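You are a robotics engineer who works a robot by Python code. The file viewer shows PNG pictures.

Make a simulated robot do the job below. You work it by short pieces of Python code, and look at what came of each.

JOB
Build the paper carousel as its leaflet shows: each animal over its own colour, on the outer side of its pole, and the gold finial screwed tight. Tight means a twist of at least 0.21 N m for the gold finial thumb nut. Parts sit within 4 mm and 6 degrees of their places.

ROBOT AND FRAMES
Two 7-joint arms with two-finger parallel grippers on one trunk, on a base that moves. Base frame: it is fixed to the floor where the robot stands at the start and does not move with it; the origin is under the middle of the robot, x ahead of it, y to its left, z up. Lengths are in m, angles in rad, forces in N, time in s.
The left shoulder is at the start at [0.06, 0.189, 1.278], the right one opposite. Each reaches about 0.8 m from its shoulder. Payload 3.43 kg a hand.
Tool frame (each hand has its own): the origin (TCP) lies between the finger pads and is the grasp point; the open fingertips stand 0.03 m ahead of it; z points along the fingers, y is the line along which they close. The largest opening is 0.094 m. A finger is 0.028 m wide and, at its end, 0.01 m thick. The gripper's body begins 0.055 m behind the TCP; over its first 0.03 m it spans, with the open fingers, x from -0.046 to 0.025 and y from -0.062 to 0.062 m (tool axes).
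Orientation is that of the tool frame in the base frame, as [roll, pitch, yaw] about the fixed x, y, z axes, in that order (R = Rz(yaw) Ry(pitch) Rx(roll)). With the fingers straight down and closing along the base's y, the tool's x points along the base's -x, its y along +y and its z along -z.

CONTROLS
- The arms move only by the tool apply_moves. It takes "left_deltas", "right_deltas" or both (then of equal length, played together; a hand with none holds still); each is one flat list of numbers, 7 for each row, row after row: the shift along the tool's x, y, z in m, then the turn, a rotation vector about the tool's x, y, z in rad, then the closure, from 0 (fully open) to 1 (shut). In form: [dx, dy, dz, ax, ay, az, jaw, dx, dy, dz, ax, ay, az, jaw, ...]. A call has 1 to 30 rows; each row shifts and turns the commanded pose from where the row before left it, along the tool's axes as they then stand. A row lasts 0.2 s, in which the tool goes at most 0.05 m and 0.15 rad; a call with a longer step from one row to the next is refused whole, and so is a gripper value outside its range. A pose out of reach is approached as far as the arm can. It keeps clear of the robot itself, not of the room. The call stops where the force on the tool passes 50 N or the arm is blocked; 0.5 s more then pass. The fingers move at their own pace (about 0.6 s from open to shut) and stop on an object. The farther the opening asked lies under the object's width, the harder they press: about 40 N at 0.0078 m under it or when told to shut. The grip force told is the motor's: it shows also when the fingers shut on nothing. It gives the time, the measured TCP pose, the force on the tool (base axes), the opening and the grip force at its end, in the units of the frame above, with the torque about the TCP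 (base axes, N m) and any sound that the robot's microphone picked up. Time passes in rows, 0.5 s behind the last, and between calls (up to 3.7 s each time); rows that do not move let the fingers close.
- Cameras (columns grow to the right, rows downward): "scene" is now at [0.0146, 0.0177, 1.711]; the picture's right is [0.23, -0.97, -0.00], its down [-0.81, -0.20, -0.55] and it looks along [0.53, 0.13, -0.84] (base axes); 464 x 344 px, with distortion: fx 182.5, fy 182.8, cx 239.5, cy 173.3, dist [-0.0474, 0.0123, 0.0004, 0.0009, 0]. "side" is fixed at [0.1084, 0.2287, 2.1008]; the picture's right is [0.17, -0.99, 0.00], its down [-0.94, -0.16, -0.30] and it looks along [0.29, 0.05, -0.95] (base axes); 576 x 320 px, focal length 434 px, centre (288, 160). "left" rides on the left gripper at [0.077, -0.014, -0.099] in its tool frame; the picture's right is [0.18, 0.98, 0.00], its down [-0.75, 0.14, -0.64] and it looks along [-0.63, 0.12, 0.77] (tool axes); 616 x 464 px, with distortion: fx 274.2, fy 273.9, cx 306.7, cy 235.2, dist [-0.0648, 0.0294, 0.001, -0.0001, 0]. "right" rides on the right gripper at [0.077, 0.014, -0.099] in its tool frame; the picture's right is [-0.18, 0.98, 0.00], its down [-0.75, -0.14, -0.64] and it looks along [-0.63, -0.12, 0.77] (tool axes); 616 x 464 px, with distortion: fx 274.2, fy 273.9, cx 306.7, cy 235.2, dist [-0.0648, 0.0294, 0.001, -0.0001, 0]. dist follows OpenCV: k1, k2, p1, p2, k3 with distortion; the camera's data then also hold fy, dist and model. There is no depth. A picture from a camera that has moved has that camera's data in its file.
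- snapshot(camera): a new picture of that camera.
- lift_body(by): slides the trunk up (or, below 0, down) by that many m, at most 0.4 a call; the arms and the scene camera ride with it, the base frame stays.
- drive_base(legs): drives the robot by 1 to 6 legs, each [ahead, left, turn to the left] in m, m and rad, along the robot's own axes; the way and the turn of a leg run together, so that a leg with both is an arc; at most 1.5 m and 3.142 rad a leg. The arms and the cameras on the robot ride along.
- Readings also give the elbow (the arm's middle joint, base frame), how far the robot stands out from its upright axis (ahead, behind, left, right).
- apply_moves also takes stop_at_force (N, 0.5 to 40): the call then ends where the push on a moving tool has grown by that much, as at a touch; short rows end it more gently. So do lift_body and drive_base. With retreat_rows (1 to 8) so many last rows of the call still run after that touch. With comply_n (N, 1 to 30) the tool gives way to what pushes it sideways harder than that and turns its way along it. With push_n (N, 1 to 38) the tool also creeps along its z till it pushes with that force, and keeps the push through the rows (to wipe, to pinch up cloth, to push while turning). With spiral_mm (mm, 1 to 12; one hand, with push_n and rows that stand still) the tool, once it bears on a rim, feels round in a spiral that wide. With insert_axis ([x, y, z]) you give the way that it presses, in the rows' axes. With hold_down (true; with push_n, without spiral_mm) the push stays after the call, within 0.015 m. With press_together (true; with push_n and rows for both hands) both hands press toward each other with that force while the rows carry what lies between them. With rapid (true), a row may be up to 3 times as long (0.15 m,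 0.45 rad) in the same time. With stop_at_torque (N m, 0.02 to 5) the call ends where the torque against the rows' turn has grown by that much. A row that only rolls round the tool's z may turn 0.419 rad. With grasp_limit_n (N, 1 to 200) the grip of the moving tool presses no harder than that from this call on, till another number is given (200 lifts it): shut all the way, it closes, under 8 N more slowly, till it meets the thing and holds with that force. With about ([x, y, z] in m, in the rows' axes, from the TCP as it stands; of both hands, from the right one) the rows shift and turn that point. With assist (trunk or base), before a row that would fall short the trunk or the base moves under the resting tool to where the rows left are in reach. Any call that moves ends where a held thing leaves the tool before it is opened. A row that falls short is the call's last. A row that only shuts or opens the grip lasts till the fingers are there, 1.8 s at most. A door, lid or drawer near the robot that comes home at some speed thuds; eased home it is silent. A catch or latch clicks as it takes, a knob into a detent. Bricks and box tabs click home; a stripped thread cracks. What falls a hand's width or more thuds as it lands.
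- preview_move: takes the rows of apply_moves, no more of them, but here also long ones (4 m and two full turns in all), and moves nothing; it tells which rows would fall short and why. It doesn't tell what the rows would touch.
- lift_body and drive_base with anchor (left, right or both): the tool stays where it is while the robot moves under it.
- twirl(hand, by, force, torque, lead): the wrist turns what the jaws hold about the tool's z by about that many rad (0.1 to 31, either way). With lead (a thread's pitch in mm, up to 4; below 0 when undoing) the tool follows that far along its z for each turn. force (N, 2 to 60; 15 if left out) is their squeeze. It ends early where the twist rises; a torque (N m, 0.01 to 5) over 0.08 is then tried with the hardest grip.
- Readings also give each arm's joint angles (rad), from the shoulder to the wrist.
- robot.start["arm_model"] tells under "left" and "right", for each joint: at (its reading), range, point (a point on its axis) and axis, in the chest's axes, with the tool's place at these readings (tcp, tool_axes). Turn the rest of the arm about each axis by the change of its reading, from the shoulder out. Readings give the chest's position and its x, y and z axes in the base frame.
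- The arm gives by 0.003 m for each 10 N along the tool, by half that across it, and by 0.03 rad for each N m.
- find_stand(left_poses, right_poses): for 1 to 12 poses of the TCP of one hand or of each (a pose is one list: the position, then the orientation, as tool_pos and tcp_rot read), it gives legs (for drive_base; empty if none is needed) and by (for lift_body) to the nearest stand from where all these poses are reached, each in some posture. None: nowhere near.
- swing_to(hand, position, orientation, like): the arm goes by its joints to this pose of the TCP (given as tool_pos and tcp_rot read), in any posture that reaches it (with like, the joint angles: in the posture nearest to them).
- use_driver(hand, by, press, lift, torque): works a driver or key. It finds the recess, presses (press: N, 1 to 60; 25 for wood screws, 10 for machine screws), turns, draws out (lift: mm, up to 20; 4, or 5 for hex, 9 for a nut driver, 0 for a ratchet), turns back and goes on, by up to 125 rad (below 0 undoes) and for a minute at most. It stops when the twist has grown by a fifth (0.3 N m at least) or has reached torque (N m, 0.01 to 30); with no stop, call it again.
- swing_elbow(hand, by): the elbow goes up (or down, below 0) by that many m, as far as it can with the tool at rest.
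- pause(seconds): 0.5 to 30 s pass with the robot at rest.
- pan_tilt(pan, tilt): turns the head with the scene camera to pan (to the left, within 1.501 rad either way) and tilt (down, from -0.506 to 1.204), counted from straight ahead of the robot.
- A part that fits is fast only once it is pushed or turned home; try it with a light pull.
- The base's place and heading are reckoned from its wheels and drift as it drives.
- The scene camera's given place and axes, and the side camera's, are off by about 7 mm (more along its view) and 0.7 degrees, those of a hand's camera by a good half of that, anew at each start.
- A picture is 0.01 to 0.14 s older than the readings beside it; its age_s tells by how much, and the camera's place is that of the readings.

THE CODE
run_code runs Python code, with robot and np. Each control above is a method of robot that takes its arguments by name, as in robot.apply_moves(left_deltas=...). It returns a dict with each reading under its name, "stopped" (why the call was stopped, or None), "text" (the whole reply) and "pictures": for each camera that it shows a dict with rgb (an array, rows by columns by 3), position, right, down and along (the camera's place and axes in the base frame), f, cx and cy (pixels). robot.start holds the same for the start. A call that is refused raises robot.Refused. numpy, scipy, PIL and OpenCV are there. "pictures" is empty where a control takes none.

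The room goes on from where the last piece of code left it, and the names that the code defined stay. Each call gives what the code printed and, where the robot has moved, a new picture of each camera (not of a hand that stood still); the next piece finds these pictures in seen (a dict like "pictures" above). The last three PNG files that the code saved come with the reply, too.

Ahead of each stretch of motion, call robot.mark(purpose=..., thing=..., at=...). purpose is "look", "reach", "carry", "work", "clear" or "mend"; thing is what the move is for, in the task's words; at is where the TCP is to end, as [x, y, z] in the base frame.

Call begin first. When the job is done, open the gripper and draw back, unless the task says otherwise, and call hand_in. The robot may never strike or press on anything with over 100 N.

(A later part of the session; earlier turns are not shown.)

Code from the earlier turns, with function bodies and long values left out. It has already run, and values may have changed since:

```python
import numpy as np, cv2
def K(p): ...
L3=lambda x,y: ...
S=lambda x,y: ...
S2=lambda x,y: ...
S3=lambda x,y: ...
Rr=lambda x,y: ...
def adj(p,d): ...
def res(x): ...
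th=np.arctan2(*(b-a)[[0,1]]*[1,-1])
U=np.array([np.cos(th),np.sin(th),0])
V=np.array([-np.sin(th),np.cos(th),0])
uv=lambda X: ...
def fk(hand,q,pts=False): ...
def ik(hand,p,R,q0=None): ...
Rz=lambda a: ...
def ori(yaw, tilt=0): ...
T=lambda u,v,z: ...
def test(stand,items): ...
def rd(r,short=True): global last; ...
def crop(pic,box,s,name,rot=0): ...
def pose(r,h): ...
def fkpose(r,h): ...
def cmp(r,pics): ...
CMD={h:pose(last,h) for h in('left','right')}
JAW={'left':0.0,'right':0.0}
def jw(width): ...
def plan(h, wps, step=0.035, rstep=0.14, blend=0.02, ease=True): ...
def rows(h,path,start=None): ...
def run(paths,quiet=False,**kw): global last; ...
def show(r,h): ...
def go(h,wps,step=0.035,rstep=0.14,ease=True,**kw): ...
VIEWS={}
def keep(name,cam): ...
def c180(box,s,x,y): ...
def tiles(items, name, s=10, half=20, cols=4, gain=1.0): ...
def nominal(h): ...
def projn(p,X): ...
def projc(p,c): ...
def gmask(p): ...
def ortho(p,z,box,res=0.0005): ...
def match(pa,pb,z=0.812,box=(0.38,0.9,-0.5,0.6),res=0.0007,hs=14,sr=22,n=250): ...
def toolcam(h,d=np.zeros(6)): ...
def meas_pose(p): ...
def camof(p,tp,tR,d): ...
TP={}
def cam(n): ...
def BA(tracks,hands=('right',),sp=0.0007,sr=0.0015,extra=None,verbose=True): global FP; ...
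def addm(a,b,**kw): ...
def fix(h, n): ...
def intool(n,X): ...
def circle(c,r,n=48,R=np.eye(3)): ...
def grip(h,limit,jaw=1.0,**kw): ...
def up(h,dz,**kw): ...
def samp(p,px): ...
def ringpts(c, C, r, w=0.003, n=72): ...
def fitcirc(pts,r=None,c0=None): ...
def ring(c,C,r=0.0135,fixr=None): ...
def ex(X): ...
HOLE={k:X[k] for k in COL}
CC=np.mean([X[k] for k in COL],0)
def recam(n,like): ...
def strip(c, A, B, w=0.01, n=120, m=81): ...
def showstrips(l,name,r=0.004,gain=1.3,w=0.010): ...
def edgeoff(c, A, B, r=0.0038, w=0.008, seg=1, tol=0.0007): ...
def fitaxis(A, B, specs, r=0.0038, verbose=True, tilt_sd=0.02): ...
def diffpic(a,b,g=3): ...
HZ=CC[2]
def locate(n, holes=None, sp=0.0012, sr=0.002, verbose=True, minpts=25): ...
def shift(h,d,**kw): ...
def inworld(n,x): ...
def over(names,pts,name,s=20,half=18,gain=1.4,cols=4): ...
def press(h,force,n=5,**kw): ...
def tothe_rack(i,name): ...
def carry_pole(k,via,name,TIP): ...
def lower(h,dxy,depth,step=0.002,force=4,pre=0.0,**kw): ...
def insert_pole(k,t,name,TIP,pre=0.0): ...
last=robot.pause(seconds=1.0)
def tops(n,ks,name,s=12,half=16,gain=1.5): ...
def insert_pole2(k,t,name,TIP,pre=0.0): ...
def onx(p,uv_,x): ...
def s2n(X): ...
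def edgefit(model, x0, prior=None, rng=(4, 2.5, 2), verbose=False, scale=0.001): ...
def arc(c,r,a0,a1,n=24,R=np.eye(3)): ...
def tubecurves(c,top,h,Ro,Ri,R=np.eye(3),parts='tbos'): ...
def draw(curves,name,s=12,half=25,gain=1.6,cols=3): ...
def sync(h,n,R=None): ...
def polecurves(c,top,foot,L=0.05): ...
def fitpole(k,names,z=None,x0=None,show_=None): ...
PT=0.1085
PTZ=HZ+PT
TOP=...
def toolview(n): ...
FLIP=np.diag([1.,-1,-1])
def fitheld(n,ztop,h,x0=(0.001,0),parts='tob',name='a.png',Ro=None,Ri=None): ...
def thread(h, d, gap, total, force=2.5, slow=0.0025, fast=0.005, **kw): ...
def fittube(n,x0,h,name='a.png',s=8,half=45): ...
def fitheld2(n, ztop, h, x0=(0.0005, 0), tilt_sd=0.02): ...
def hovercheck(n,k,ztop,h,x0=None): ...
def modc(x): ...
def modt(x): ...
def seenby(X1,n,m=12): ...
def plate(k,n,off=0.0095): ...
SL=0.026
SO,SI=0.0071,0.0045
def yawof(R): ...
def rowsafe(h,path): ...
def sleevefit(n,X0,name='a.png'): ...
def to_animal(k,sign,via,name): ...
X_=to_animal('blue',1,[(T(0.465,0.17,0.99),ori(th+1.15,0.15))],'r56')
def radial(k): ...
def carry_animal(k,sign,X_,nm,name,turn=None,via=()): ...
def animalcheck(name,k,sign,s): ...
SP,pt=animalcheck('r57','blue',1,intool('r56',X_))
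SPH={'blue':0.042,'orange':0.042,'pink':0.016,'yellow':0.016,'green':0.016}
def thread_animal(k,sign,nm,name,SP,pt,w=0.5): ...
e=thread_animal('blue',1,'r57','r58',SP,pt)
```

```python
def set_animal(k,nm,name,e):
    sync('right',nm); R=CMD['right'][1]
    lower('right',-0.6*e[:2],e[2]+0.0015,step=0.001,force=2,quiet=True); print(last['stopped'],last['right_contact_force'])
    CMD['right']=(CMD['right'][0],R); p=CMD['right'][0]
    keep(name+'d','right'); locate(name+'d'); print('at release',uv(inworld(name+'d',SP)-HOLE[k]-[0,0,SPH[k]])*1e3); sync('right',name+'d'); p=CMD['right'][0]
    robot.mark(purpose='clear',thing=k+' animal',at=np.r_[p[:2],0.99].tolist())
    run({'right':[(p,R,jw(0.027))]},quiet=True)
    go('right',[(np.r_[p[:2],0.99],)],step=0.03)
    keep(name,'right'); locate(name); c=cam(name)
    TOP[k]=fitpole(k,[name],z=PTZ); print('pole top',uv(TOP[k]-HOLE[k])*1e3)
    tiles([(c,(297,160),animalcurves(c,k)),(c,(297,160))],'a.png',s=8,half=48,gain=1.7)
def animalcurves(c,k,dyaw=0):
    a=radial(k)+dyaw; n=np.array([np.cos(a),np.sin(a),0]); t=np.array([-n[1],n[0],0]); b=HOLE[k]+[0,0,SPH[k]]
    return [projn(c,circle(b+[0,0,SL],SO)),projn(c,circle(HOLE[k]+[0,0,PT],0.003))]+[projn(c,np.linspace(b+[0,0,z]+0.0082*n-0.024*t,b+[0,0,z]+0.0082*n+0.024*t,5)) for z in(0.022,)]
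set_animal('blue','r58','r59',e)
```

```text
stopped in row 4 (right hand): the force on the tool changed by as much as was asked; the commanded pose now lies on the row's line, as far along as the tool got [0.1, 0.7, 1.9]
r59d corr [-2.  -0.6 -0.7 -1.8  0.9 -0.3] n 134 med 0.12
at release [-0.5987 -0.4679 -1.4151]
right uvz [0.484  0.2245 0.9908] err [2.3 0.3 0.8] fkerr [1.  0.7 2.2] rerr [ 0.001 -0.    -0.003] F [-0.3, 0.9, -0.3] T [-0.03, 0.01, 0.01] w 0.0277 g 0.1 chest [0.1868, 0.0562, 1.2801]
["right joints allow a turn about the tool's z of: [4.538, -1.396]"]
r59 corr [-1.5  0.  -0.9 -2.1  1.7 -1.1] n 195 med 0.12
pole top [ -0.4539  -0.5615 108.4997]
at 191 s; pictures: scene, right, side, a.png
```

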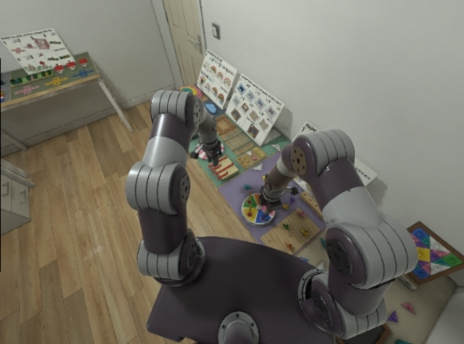

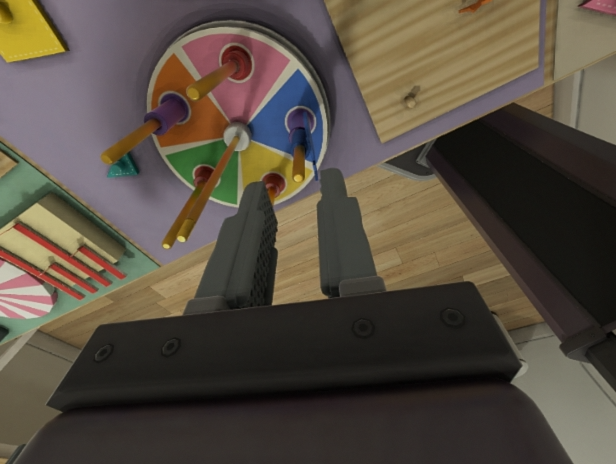

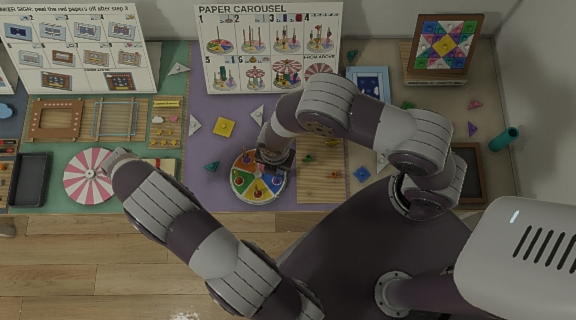

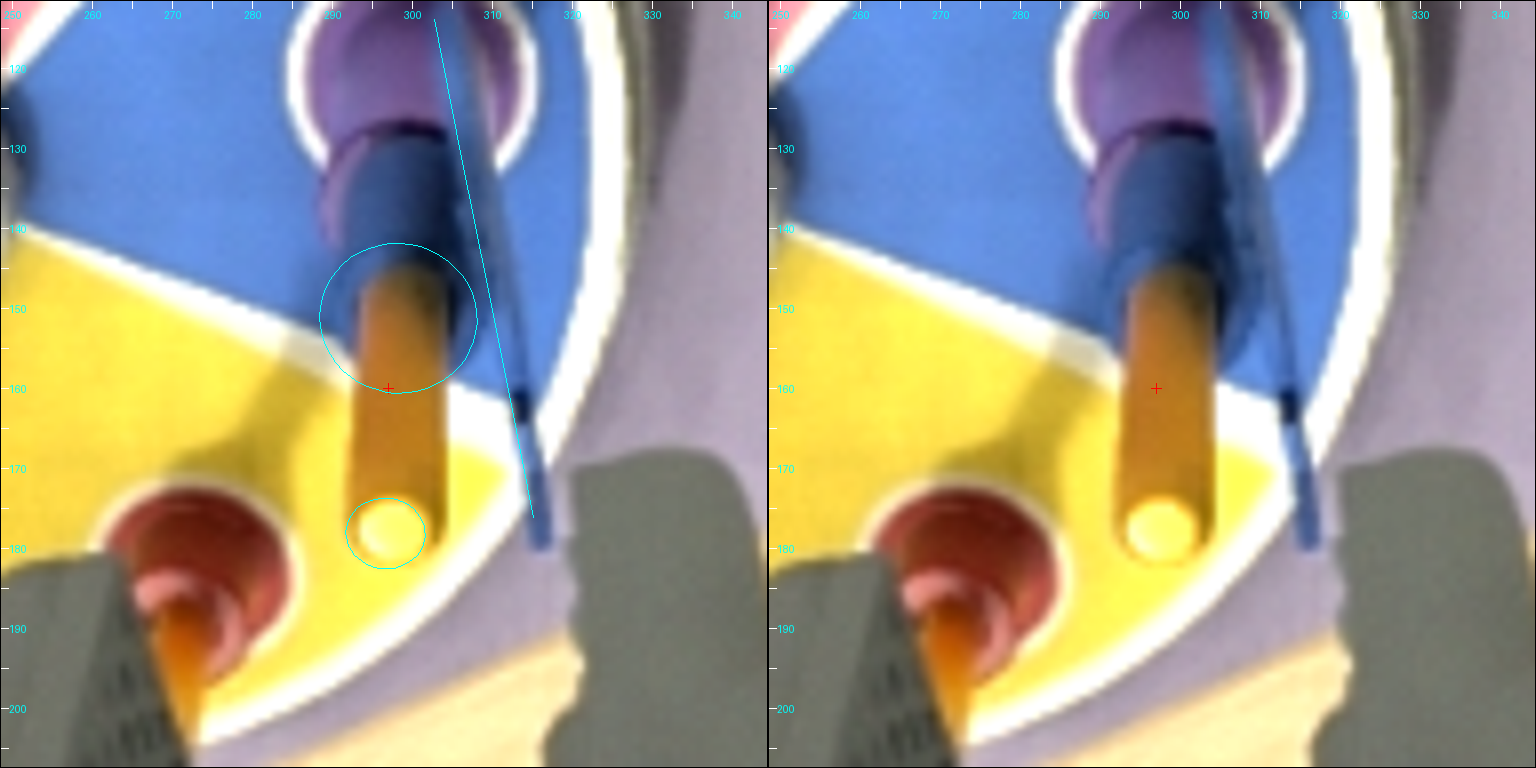

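```python
SL=0.025
sync('right','r59'); p=CMD['right'][0]
X_=to_animal('yellow',1,[(p+[0,0,0.003]-0.04*V+0.015*U,ori(th+2.5))],'r60')
```

```text
right uvz [0.6073 0.0497 0.8489] err [ 2.1 -0.3 -0.6] fkerr [ 2.8 -0.6  0.1] rerr [ 0.    -0.001 -0.002] F [0.5, 0.2, 0.6] T [0.0, -0.01, 0.04] w 0.0311 g 0.1 chest [0.1878, 0.0551, 1.2759]
["right joints allow a turn about the tool's z of: [6.283, -4.712]"]
sleeve [0.6074 0.0498 0.8305] in tool [0.0003 0.0002 0.0185]
at 195 s; pictures: scene, right, side, a.png
```

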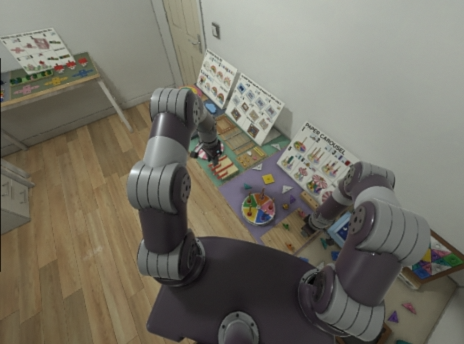

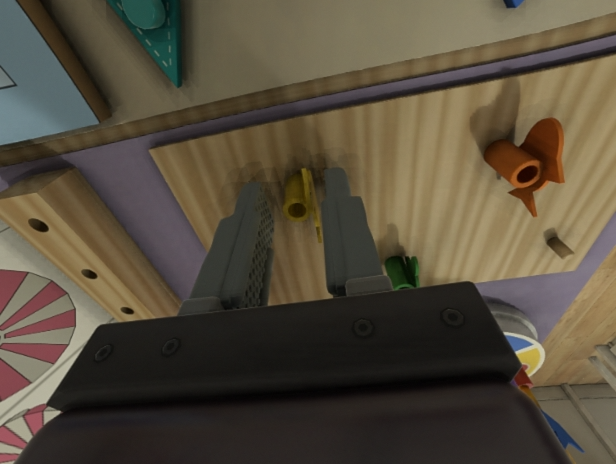

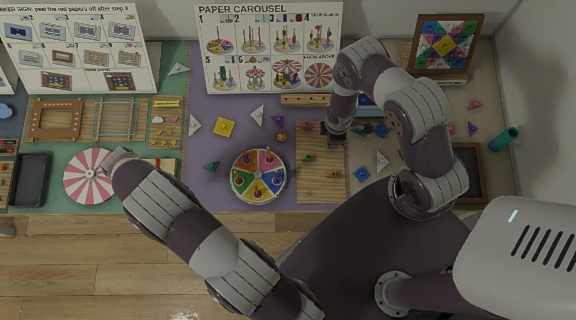

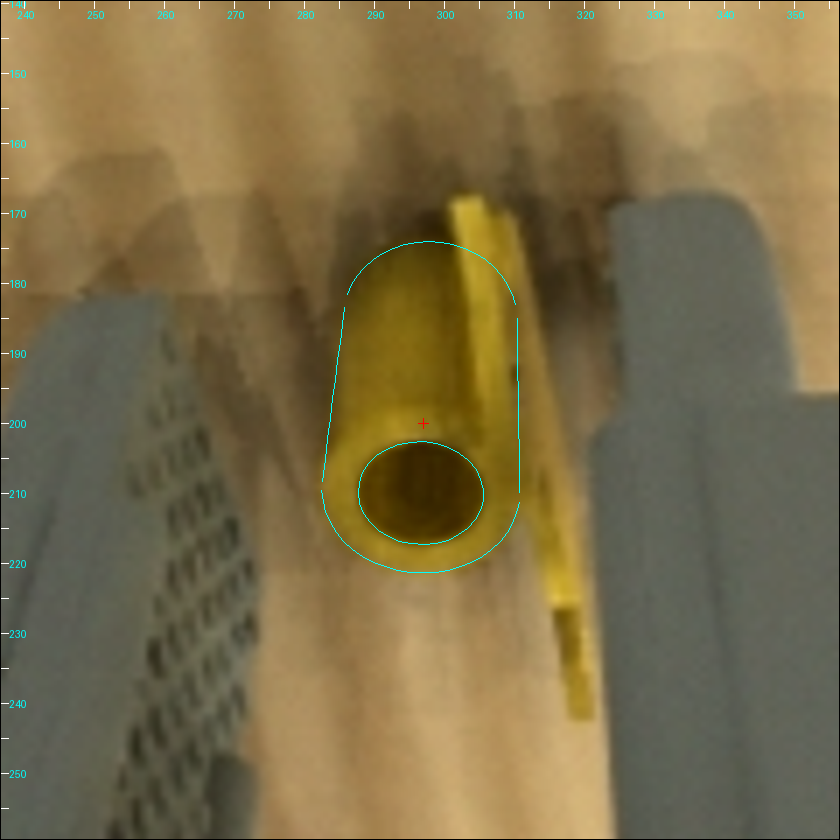

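```python
SP,pt=carry_animal('yellow',1,X_,'r60','r61',via=[(0.46,0.19,1.015)])
```

```text
width 0.0161 0.4
right uvz [0.4412 0.2876 1.0019] err [0.2 3.5 0.2] fkerr [-0.4  0.9  1.9] rerr [-0.002 -0.004 -0.002] F [-0.5, 0.7, -0.2] T [-0.02, -0.02, 0.02] w 0.0154 g 8.9 chest [0.187, 0.0563, 1.2798]
["right joints allow a turn about the tool's z of: [3.142, -2.793]"]
r61 corr [-1.3 -0.4 -0.5 -2.5  0.5 -1.9] n 200 med 0.1
held [ 0.0004 -0.0005  0.0185] pole top - hole [  0.0972  -0.2736 108.5043] vs map [ 0.2376 -0.3435  0.    ]
off [-1.847   1.7032 22.4164] yaw err deg -0.17103753961651355
at 199 s; pictures: scene, right, side, a.png
```

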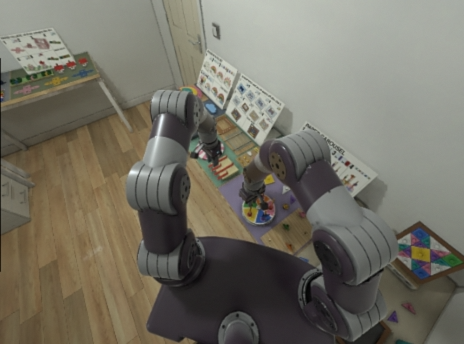

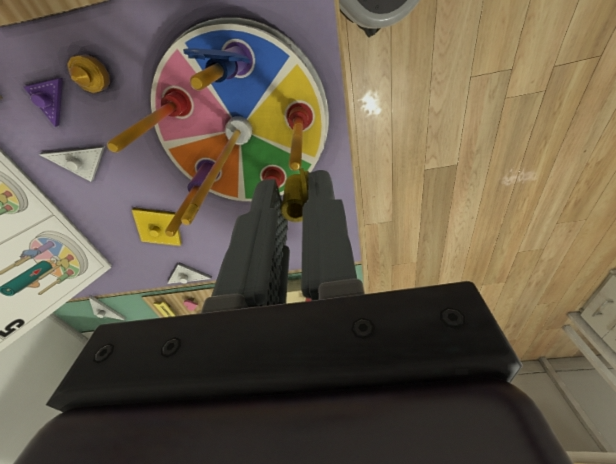

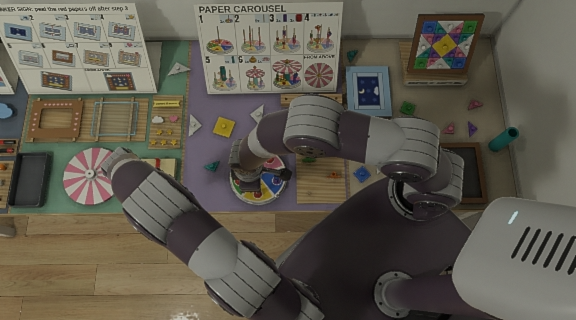

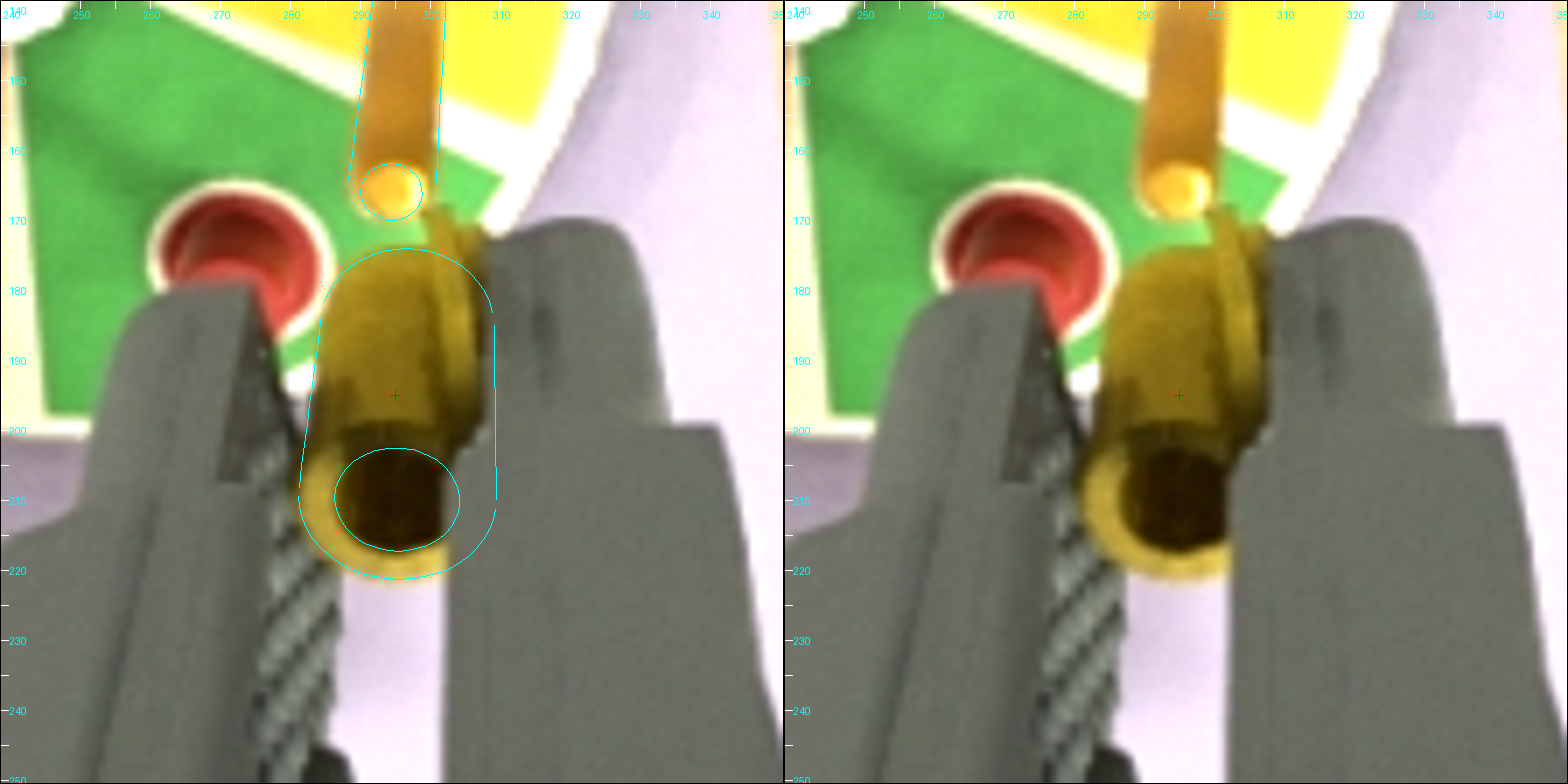

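```python
e=thread_animal('yellow',1,'r61','r62',SP,pt)
```

```text
right uvz [0.4427 0.2838 0.8891] err [ 1.9 -0.5 -0.1] fkerr [ 1.4 -2.1  1.2] rerr [-0.002 -0.001 -0.001] F [0.1, 0.2, -0.4] T [-0.02, 0.01, 0.04] w 0.0154 g 9.2 chest [0.187, 0.0564, 1.2798]
["right joints allow a turn about the tool's z of: [3.142, -2.793]"]
r62 corr [-0.6 -0.1 -0.  -0.9  0.4 -0.8] n 76 med 0.1
sleeve - place [ 0.2707 -0.3496  2.2662] yaw err deg -0.12196561016331124
at 205 s; pictures: scene, right, side, a.png
```

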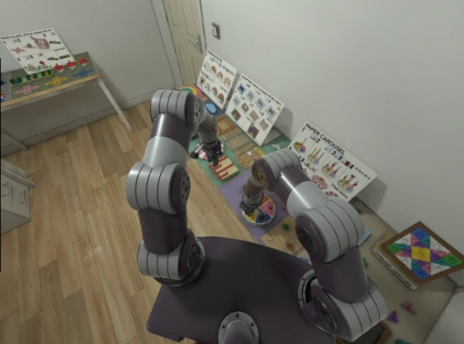

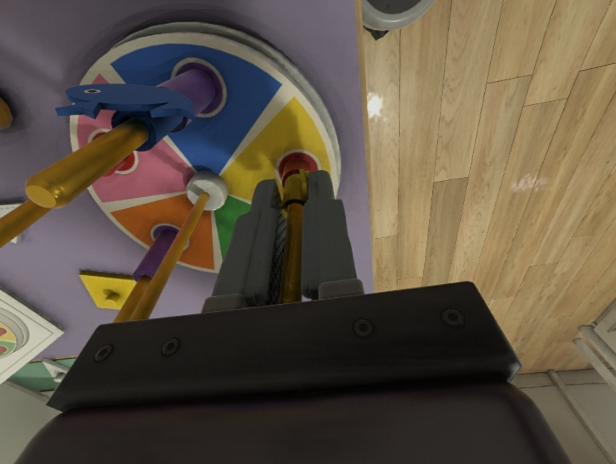

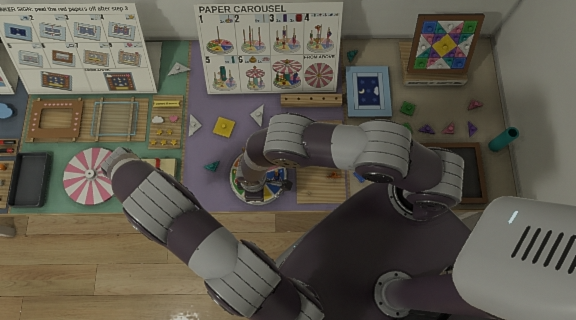

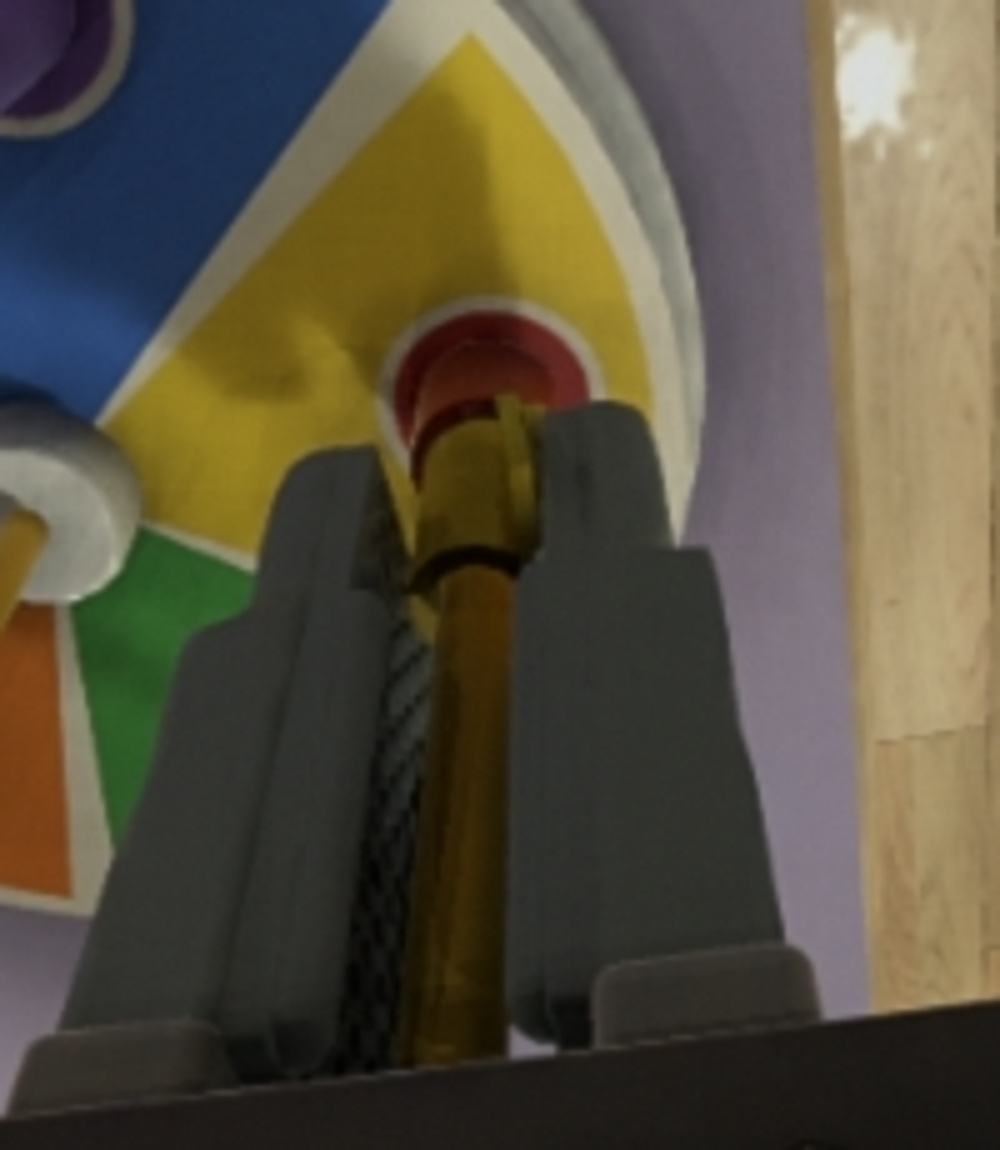

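```python
set_animal('yellow','r62','r63',e)
```

```text
stopped in row 4 (right hand): the force on the tool changed by as much as was asked; the commanded pose now lies on the row's line, as far along as the tool got [-1.1, -0.4, 0.4]
r63d corr [-0.8 -0.3 -0.7 -0.9  0.7 -0.2] n 74 med 0.12
at release [-0.3378  0.6442  0.5257]
right uvz [0.4404 0.2847 0.9908] err [-0.5 -0.3  0.8] fkerr [-0.5 -2.6  2.2] rerr [ 0.    -0.003 -0.001] F [0.3, -0.4, -0.4] T [-0.02, -0.02, -0.02] w 0.0264 g 0.0 chest [0.187, 0.056, 1.2798]
["right joints allow a turn about the tool's z of: [3.142, -2.793]"]
r63 corr [-1.5  0.2 -1.1 -1.3 -0.8 -1.1] n 162 med 0.07
pole top [ -1.3316   1.3649 108.5043]
at 208 s; pictures: scene, right, side, a.png
```

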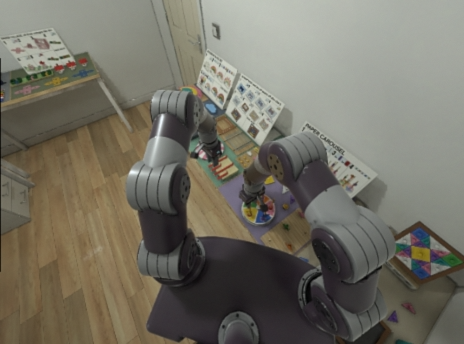

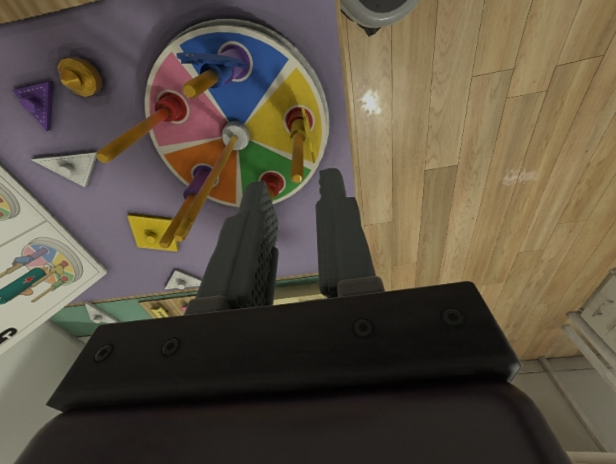

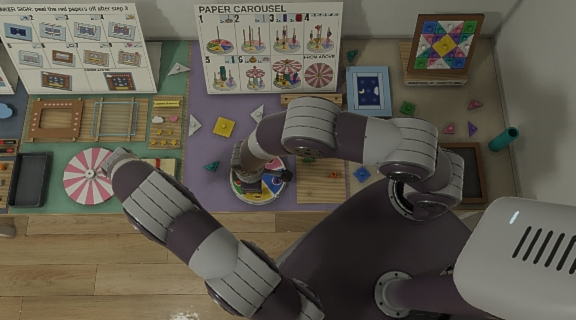

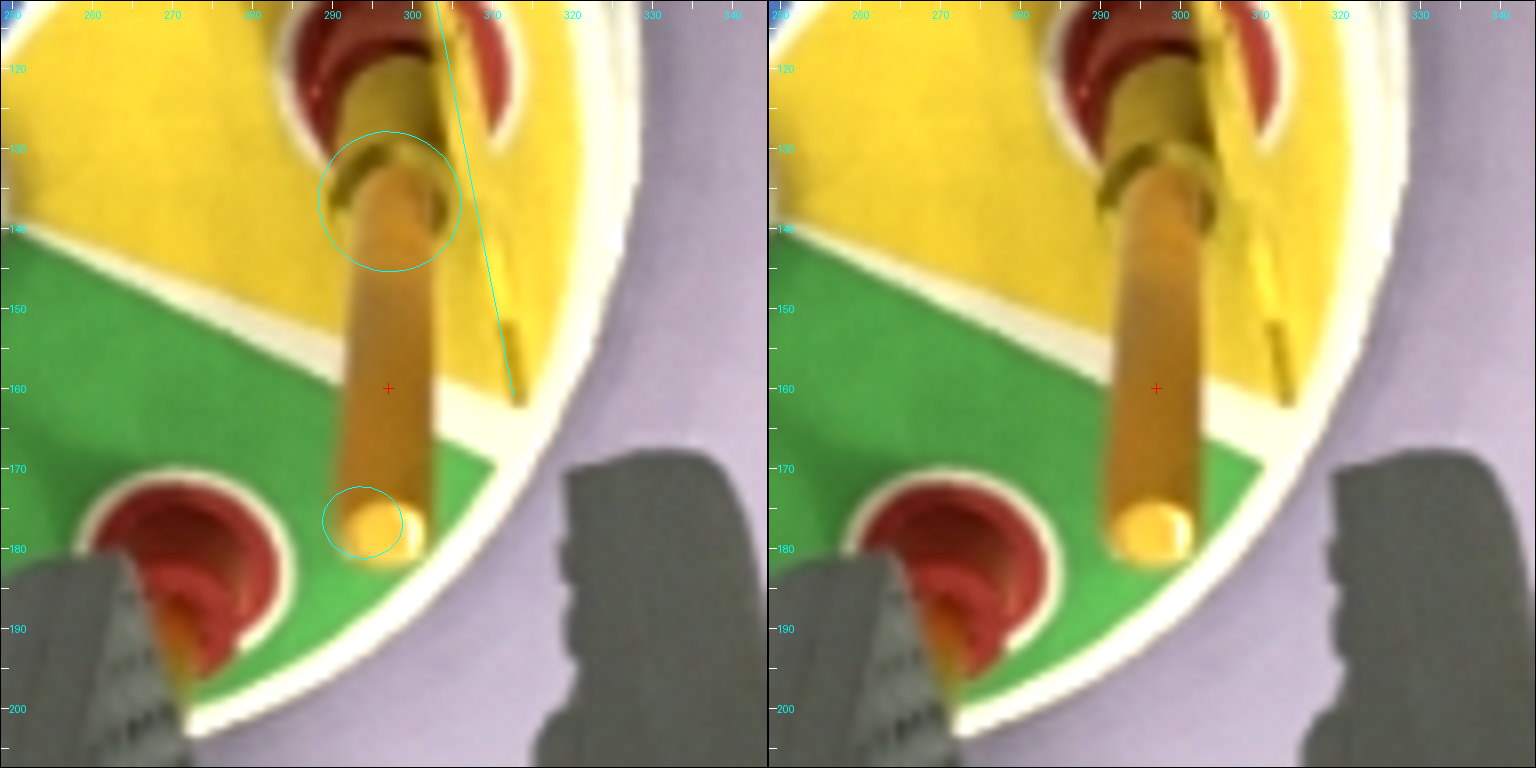

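```python
sync('right','r63'); p=CMD['right'][0]
X_=to_animal('green',1,[(T(0.445,0.235,0.997),None),(T(0.50,0.15,0.985),None)],'r64')
```

```text
right uvz [0.5532 0.1262 0.8506] err [ 1.4 -1.1  1.1] fkerr [ 2.  -0.9  2.8] rerr [-0.002  0.002 -0.004] F [-0.7, -0.5, 0.2] T [-0.04, 0.0, 0.0] w 0.0307 g 0.1 chest [0.1889, 0.0566, 1.2753]
["right joints allow a turn about the tool's z of: [6.283, -5.061]"]
sleeve [0.554  0.1269 0.8305] in tool [-0.0007 -0.0012  0.021 ]
at 211 s; pictures: scene, right, side, a.png
```

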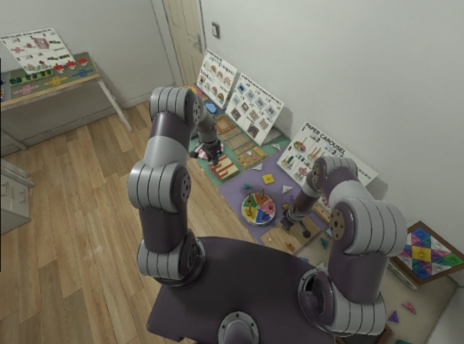

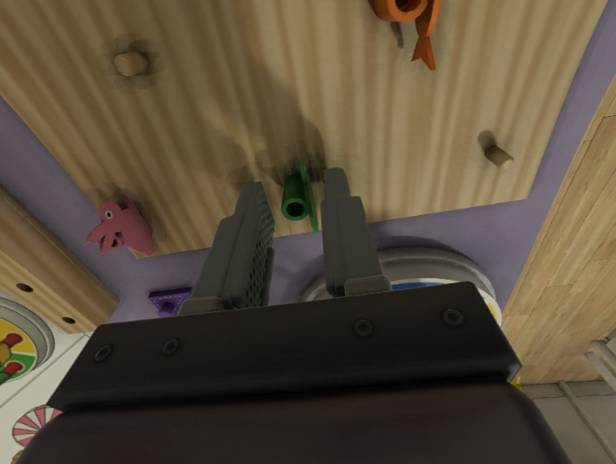

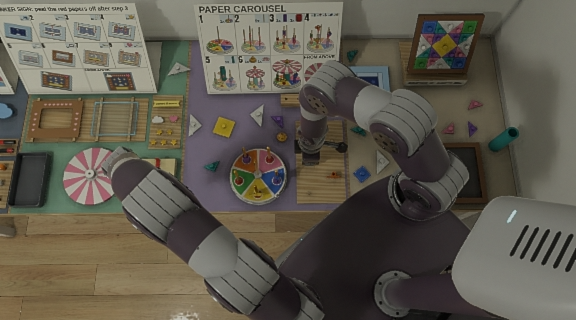

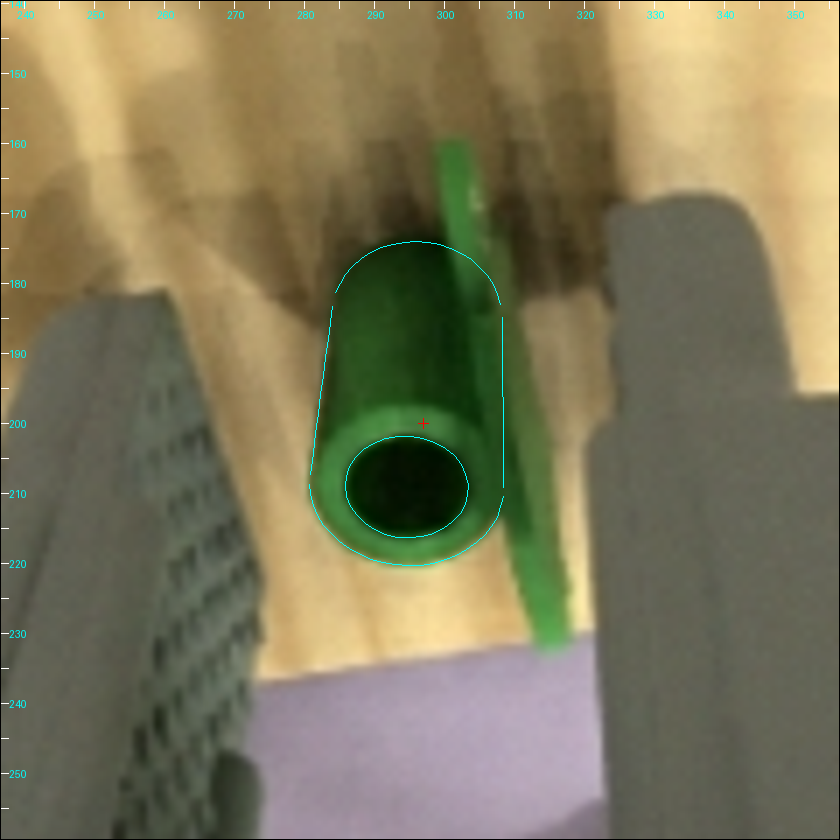

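```python
def carry_animal(k,sign,X_,nm,name,turn=None,via=()):
    sync('right',nm); p,R=CMD['right']; s=intool(nm,X_); dy=s[1]+sign*0.0013
    robot.mark(purpose='reach',thing=k+' animal',at=p.tolist())
    q=p+R@[0,0.8*dy,0]
    run({'right':[(q,R,JAW['right']),(q,R,1.0)] if abs(dy)>0.0004 else [(p,R,1.0)]},grasp_limit_n=12,quiet=True); print('width',last['right_gripper_width'],last['right_finger_force'])
    Rk=ori(radial(k)-sign*np.pi/2); SPb=np.array([s[0],-sign*0.0013,s[2]+SL])
    g=np.r_[TOP[k][:2],PTZ+0.022]-Rk@SPb
    robot.mark(purpose='carry',thing=k+' animal',at=np.r_[g[:2],HZ+(0.042 if k in('blue','orange') else 0.016)+SPb[2]].tolist())
    y0=yawof(R); dyaw=(yawof(Rk)-y0+np.pi)%(2*np.pi)-np.pi
    pts=[p+[0,0,0.045],np.r_[p[:2]+0.12*(g-p)[:2],0.985]]+[T(*v_) for v_ in via]+[g+[0,0,0.012]-0.12*(g-p)*[1,1,0],g]
    print('pts',[np.round(uv(x),3) for x in pts])
    Ls=np.cumsum([0]+[np.linalg.norm(pts[i+1]-pts[i]) for i in range(len(pts)-1)]); fr=np.minimum(1,Ls/Ls[-2])
    path=plan('right',[(q_,ori(y0+dyaw*f_)) for q_,f_ in zip(pts,fr)],0.03,0.145)
    if not rowsafe('right',path+[(g-[0,0,0.11],Rk,1.0)]): return
    run({'right':path}); keep(name,'right'); locate(name)
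    return animalcheck(name,k,sign,s)
print(intool('r64',X_), SL, SPH, uv(CMD['right'][0]), np.degrees(yawof(CMD['right'][1])-th), np.degrees(radial('green')-np.pi/2-th))
Rk=ori(radial('green')-np.pi/2); s=intool('r64',X_); SPb=np.array([s[0],-0.0013,s[2]+SL]); print(uv(np.r_[TOP['green'][:2],PTZ+0.022]-Rk@SPb))
```

```text
[-0.0007 -0.0012  0.021 ] 0.025 {'blue': 0.042, 'orange': 0.042, 'pink': 0.016, 'yellow': 0.016, 'green': 0.016} [0.5519 0.1275 0.8495] 88.70511538300434 16.757345118984574
[0.4827 0.3406 1.0042]
at 211 s; pictures: none, as the robot has not moved
```

```python
SP,pt=carry_animal('green',1,X_,'r64','r65',via=[(0.535,0.30,1.03)])
```

```text
width 0.0157 10.1
pts [array([0.553, 0.126, 0.897]), array([0.544, 0.152, 0.985]), array([0.535, 0.3  , 1.03 ]), array([0.491, 0.315, 1.016]), array([0.483, 0.341, 1.004])]
right uvz [0.4834 0.3396 1.0022] err [ 0.9 -0.8 -2. ] fkerr [-1.5 -0.1 -1.4] rerr [-0.001 -0.004 -0.003] F [0.5, -0.1, 0.7] T [0.01, 0.0, 0.0] w 0.0156 g 9.6 chest [0.1861, 0.0577, 1.2733]
["right joints allow a turn about the tool's z of: [1.92, -4.014]"]
r65 corr [-1.2 -0.3 -0.1 -0.2 -1.6 -0.6] n 166 med 0.07
held [ 0.0001 -0.0006  0.021 ] pole top - hole [ -1.2531  -0.7836 108.4937] vs map [-0.6159 -0.5768  0.    ]
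off [-0.9991  0.3729 19.9953] yaw err deg -0.14945990407286064
at 215 s; pictures: scene, right, side, a.png
```

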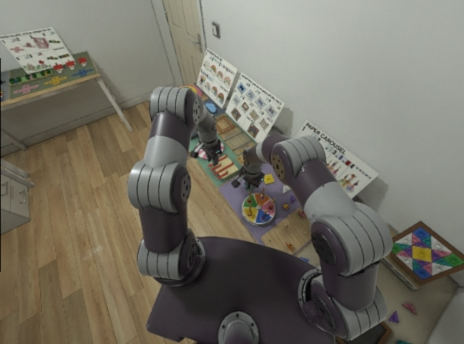

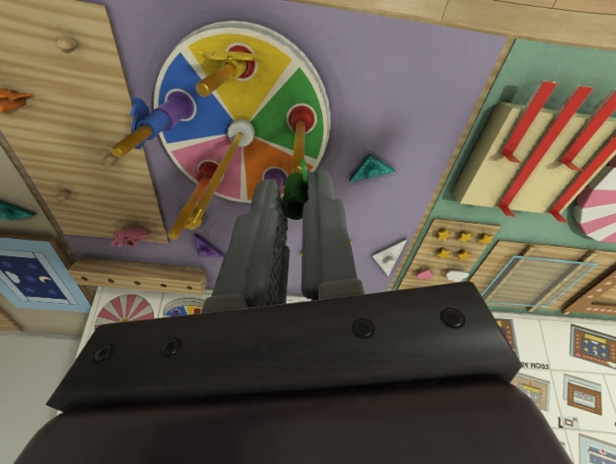

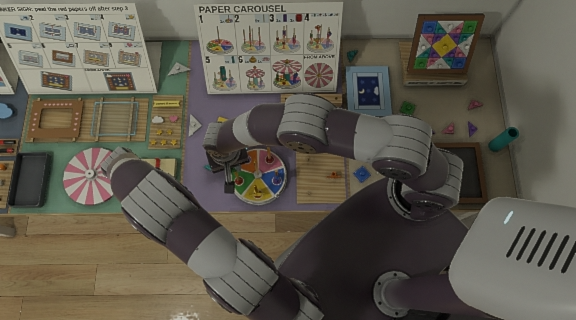

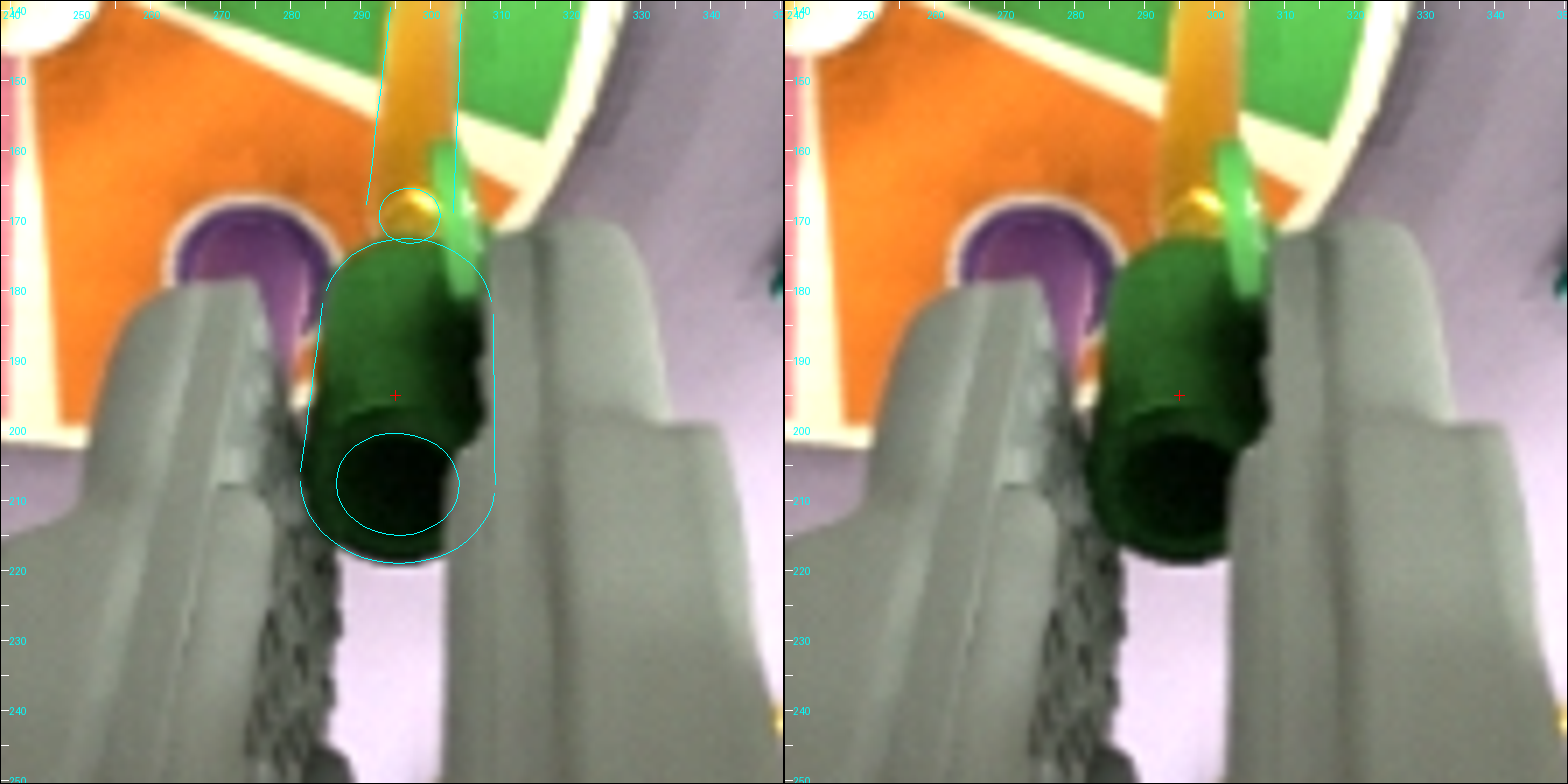

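```python
e=thread_animal('green',1,'r65','r66',SP,pt)
```

```text
right uvz [0.4859 0.3411 0.891 ] err [ 2.8  1.7 -0.7] fkerr [ 1.1  2.1 -0. ] rerr [ 0.001 -0.003 -0.001] F [0.6, -0.2, -0.6] T [-0.03, 0.0, -0.01] w 0.0156 g 9.5 chest [0.186, 0.0576, 1.2733]
["right joints allow a turn about the tool's z of: [1.92, -4.014]"]
r66 corr [-1.  -0.4  0.6  0.6  0.6 -0.8] n 120 med 0.05
sleeve - place [0.7827 0.566  2.3843] yaw err deg -0.1188254892188278
at 221 s; pictures: scene, right, side, a.png
```

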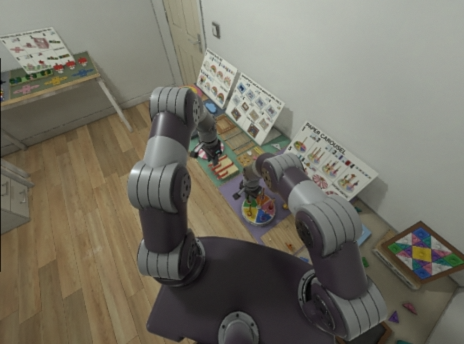

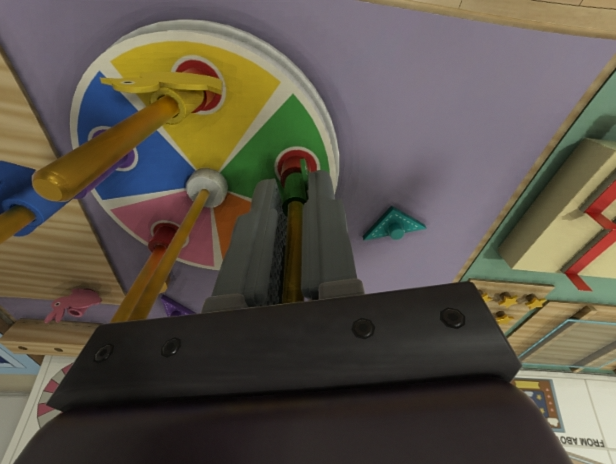

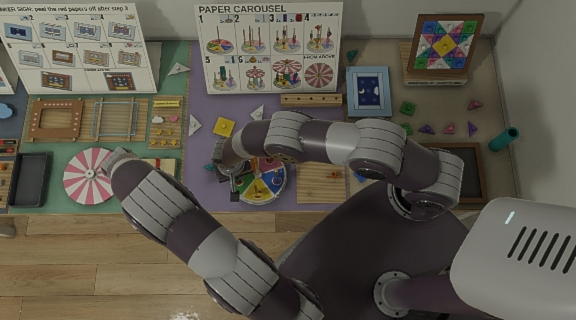

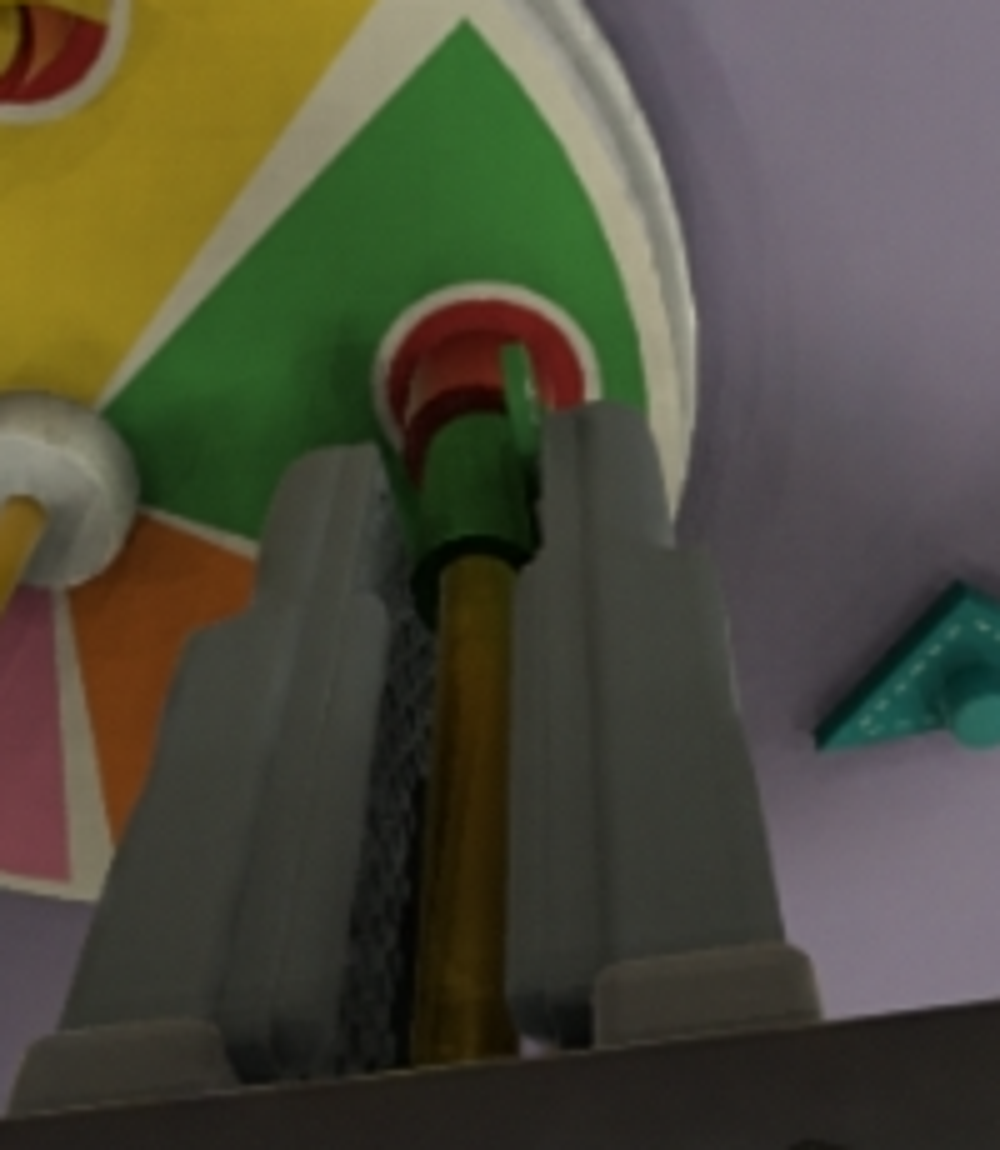

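```python
set_animal('green','r66','r67',e)
```

```text
stopped in row 4 (right hand): the force on the tool changed by as much as was asked; the commanded pose now lies on the row's line, as far along as the tool got [-0.3, -0.7, 0.8]
r67d corr [-0.6 -1.7 -0.1  0.6  0.5 -1.1] n 124 med 0.04
at release [-0.0391 -0.2187  0.8143]
right uvz [0.483  0.3435 0.9903] err [-1.6  3.1  0.3] fkerr [-2.2  1.6  0.9] rerr [ 0.001 -0.003 -0.001] F [0.6, -0.2, -0.3] T [-0.01, 0.03, 0.01] w 0.0264 g 0.1 chest [0.1859, 0.0573, 1.2733]
["right joints allow a turn about the tool's z of: [1.92, -4.014]"]
r67 corr [-0.1 -1.5 -0.6  0.8 -1.7 -1.5] n 150 med 0.07
pole top [  0.0347   0.0895 108.4937]
at 224 s; pictures: scene, right, side, a.png
```

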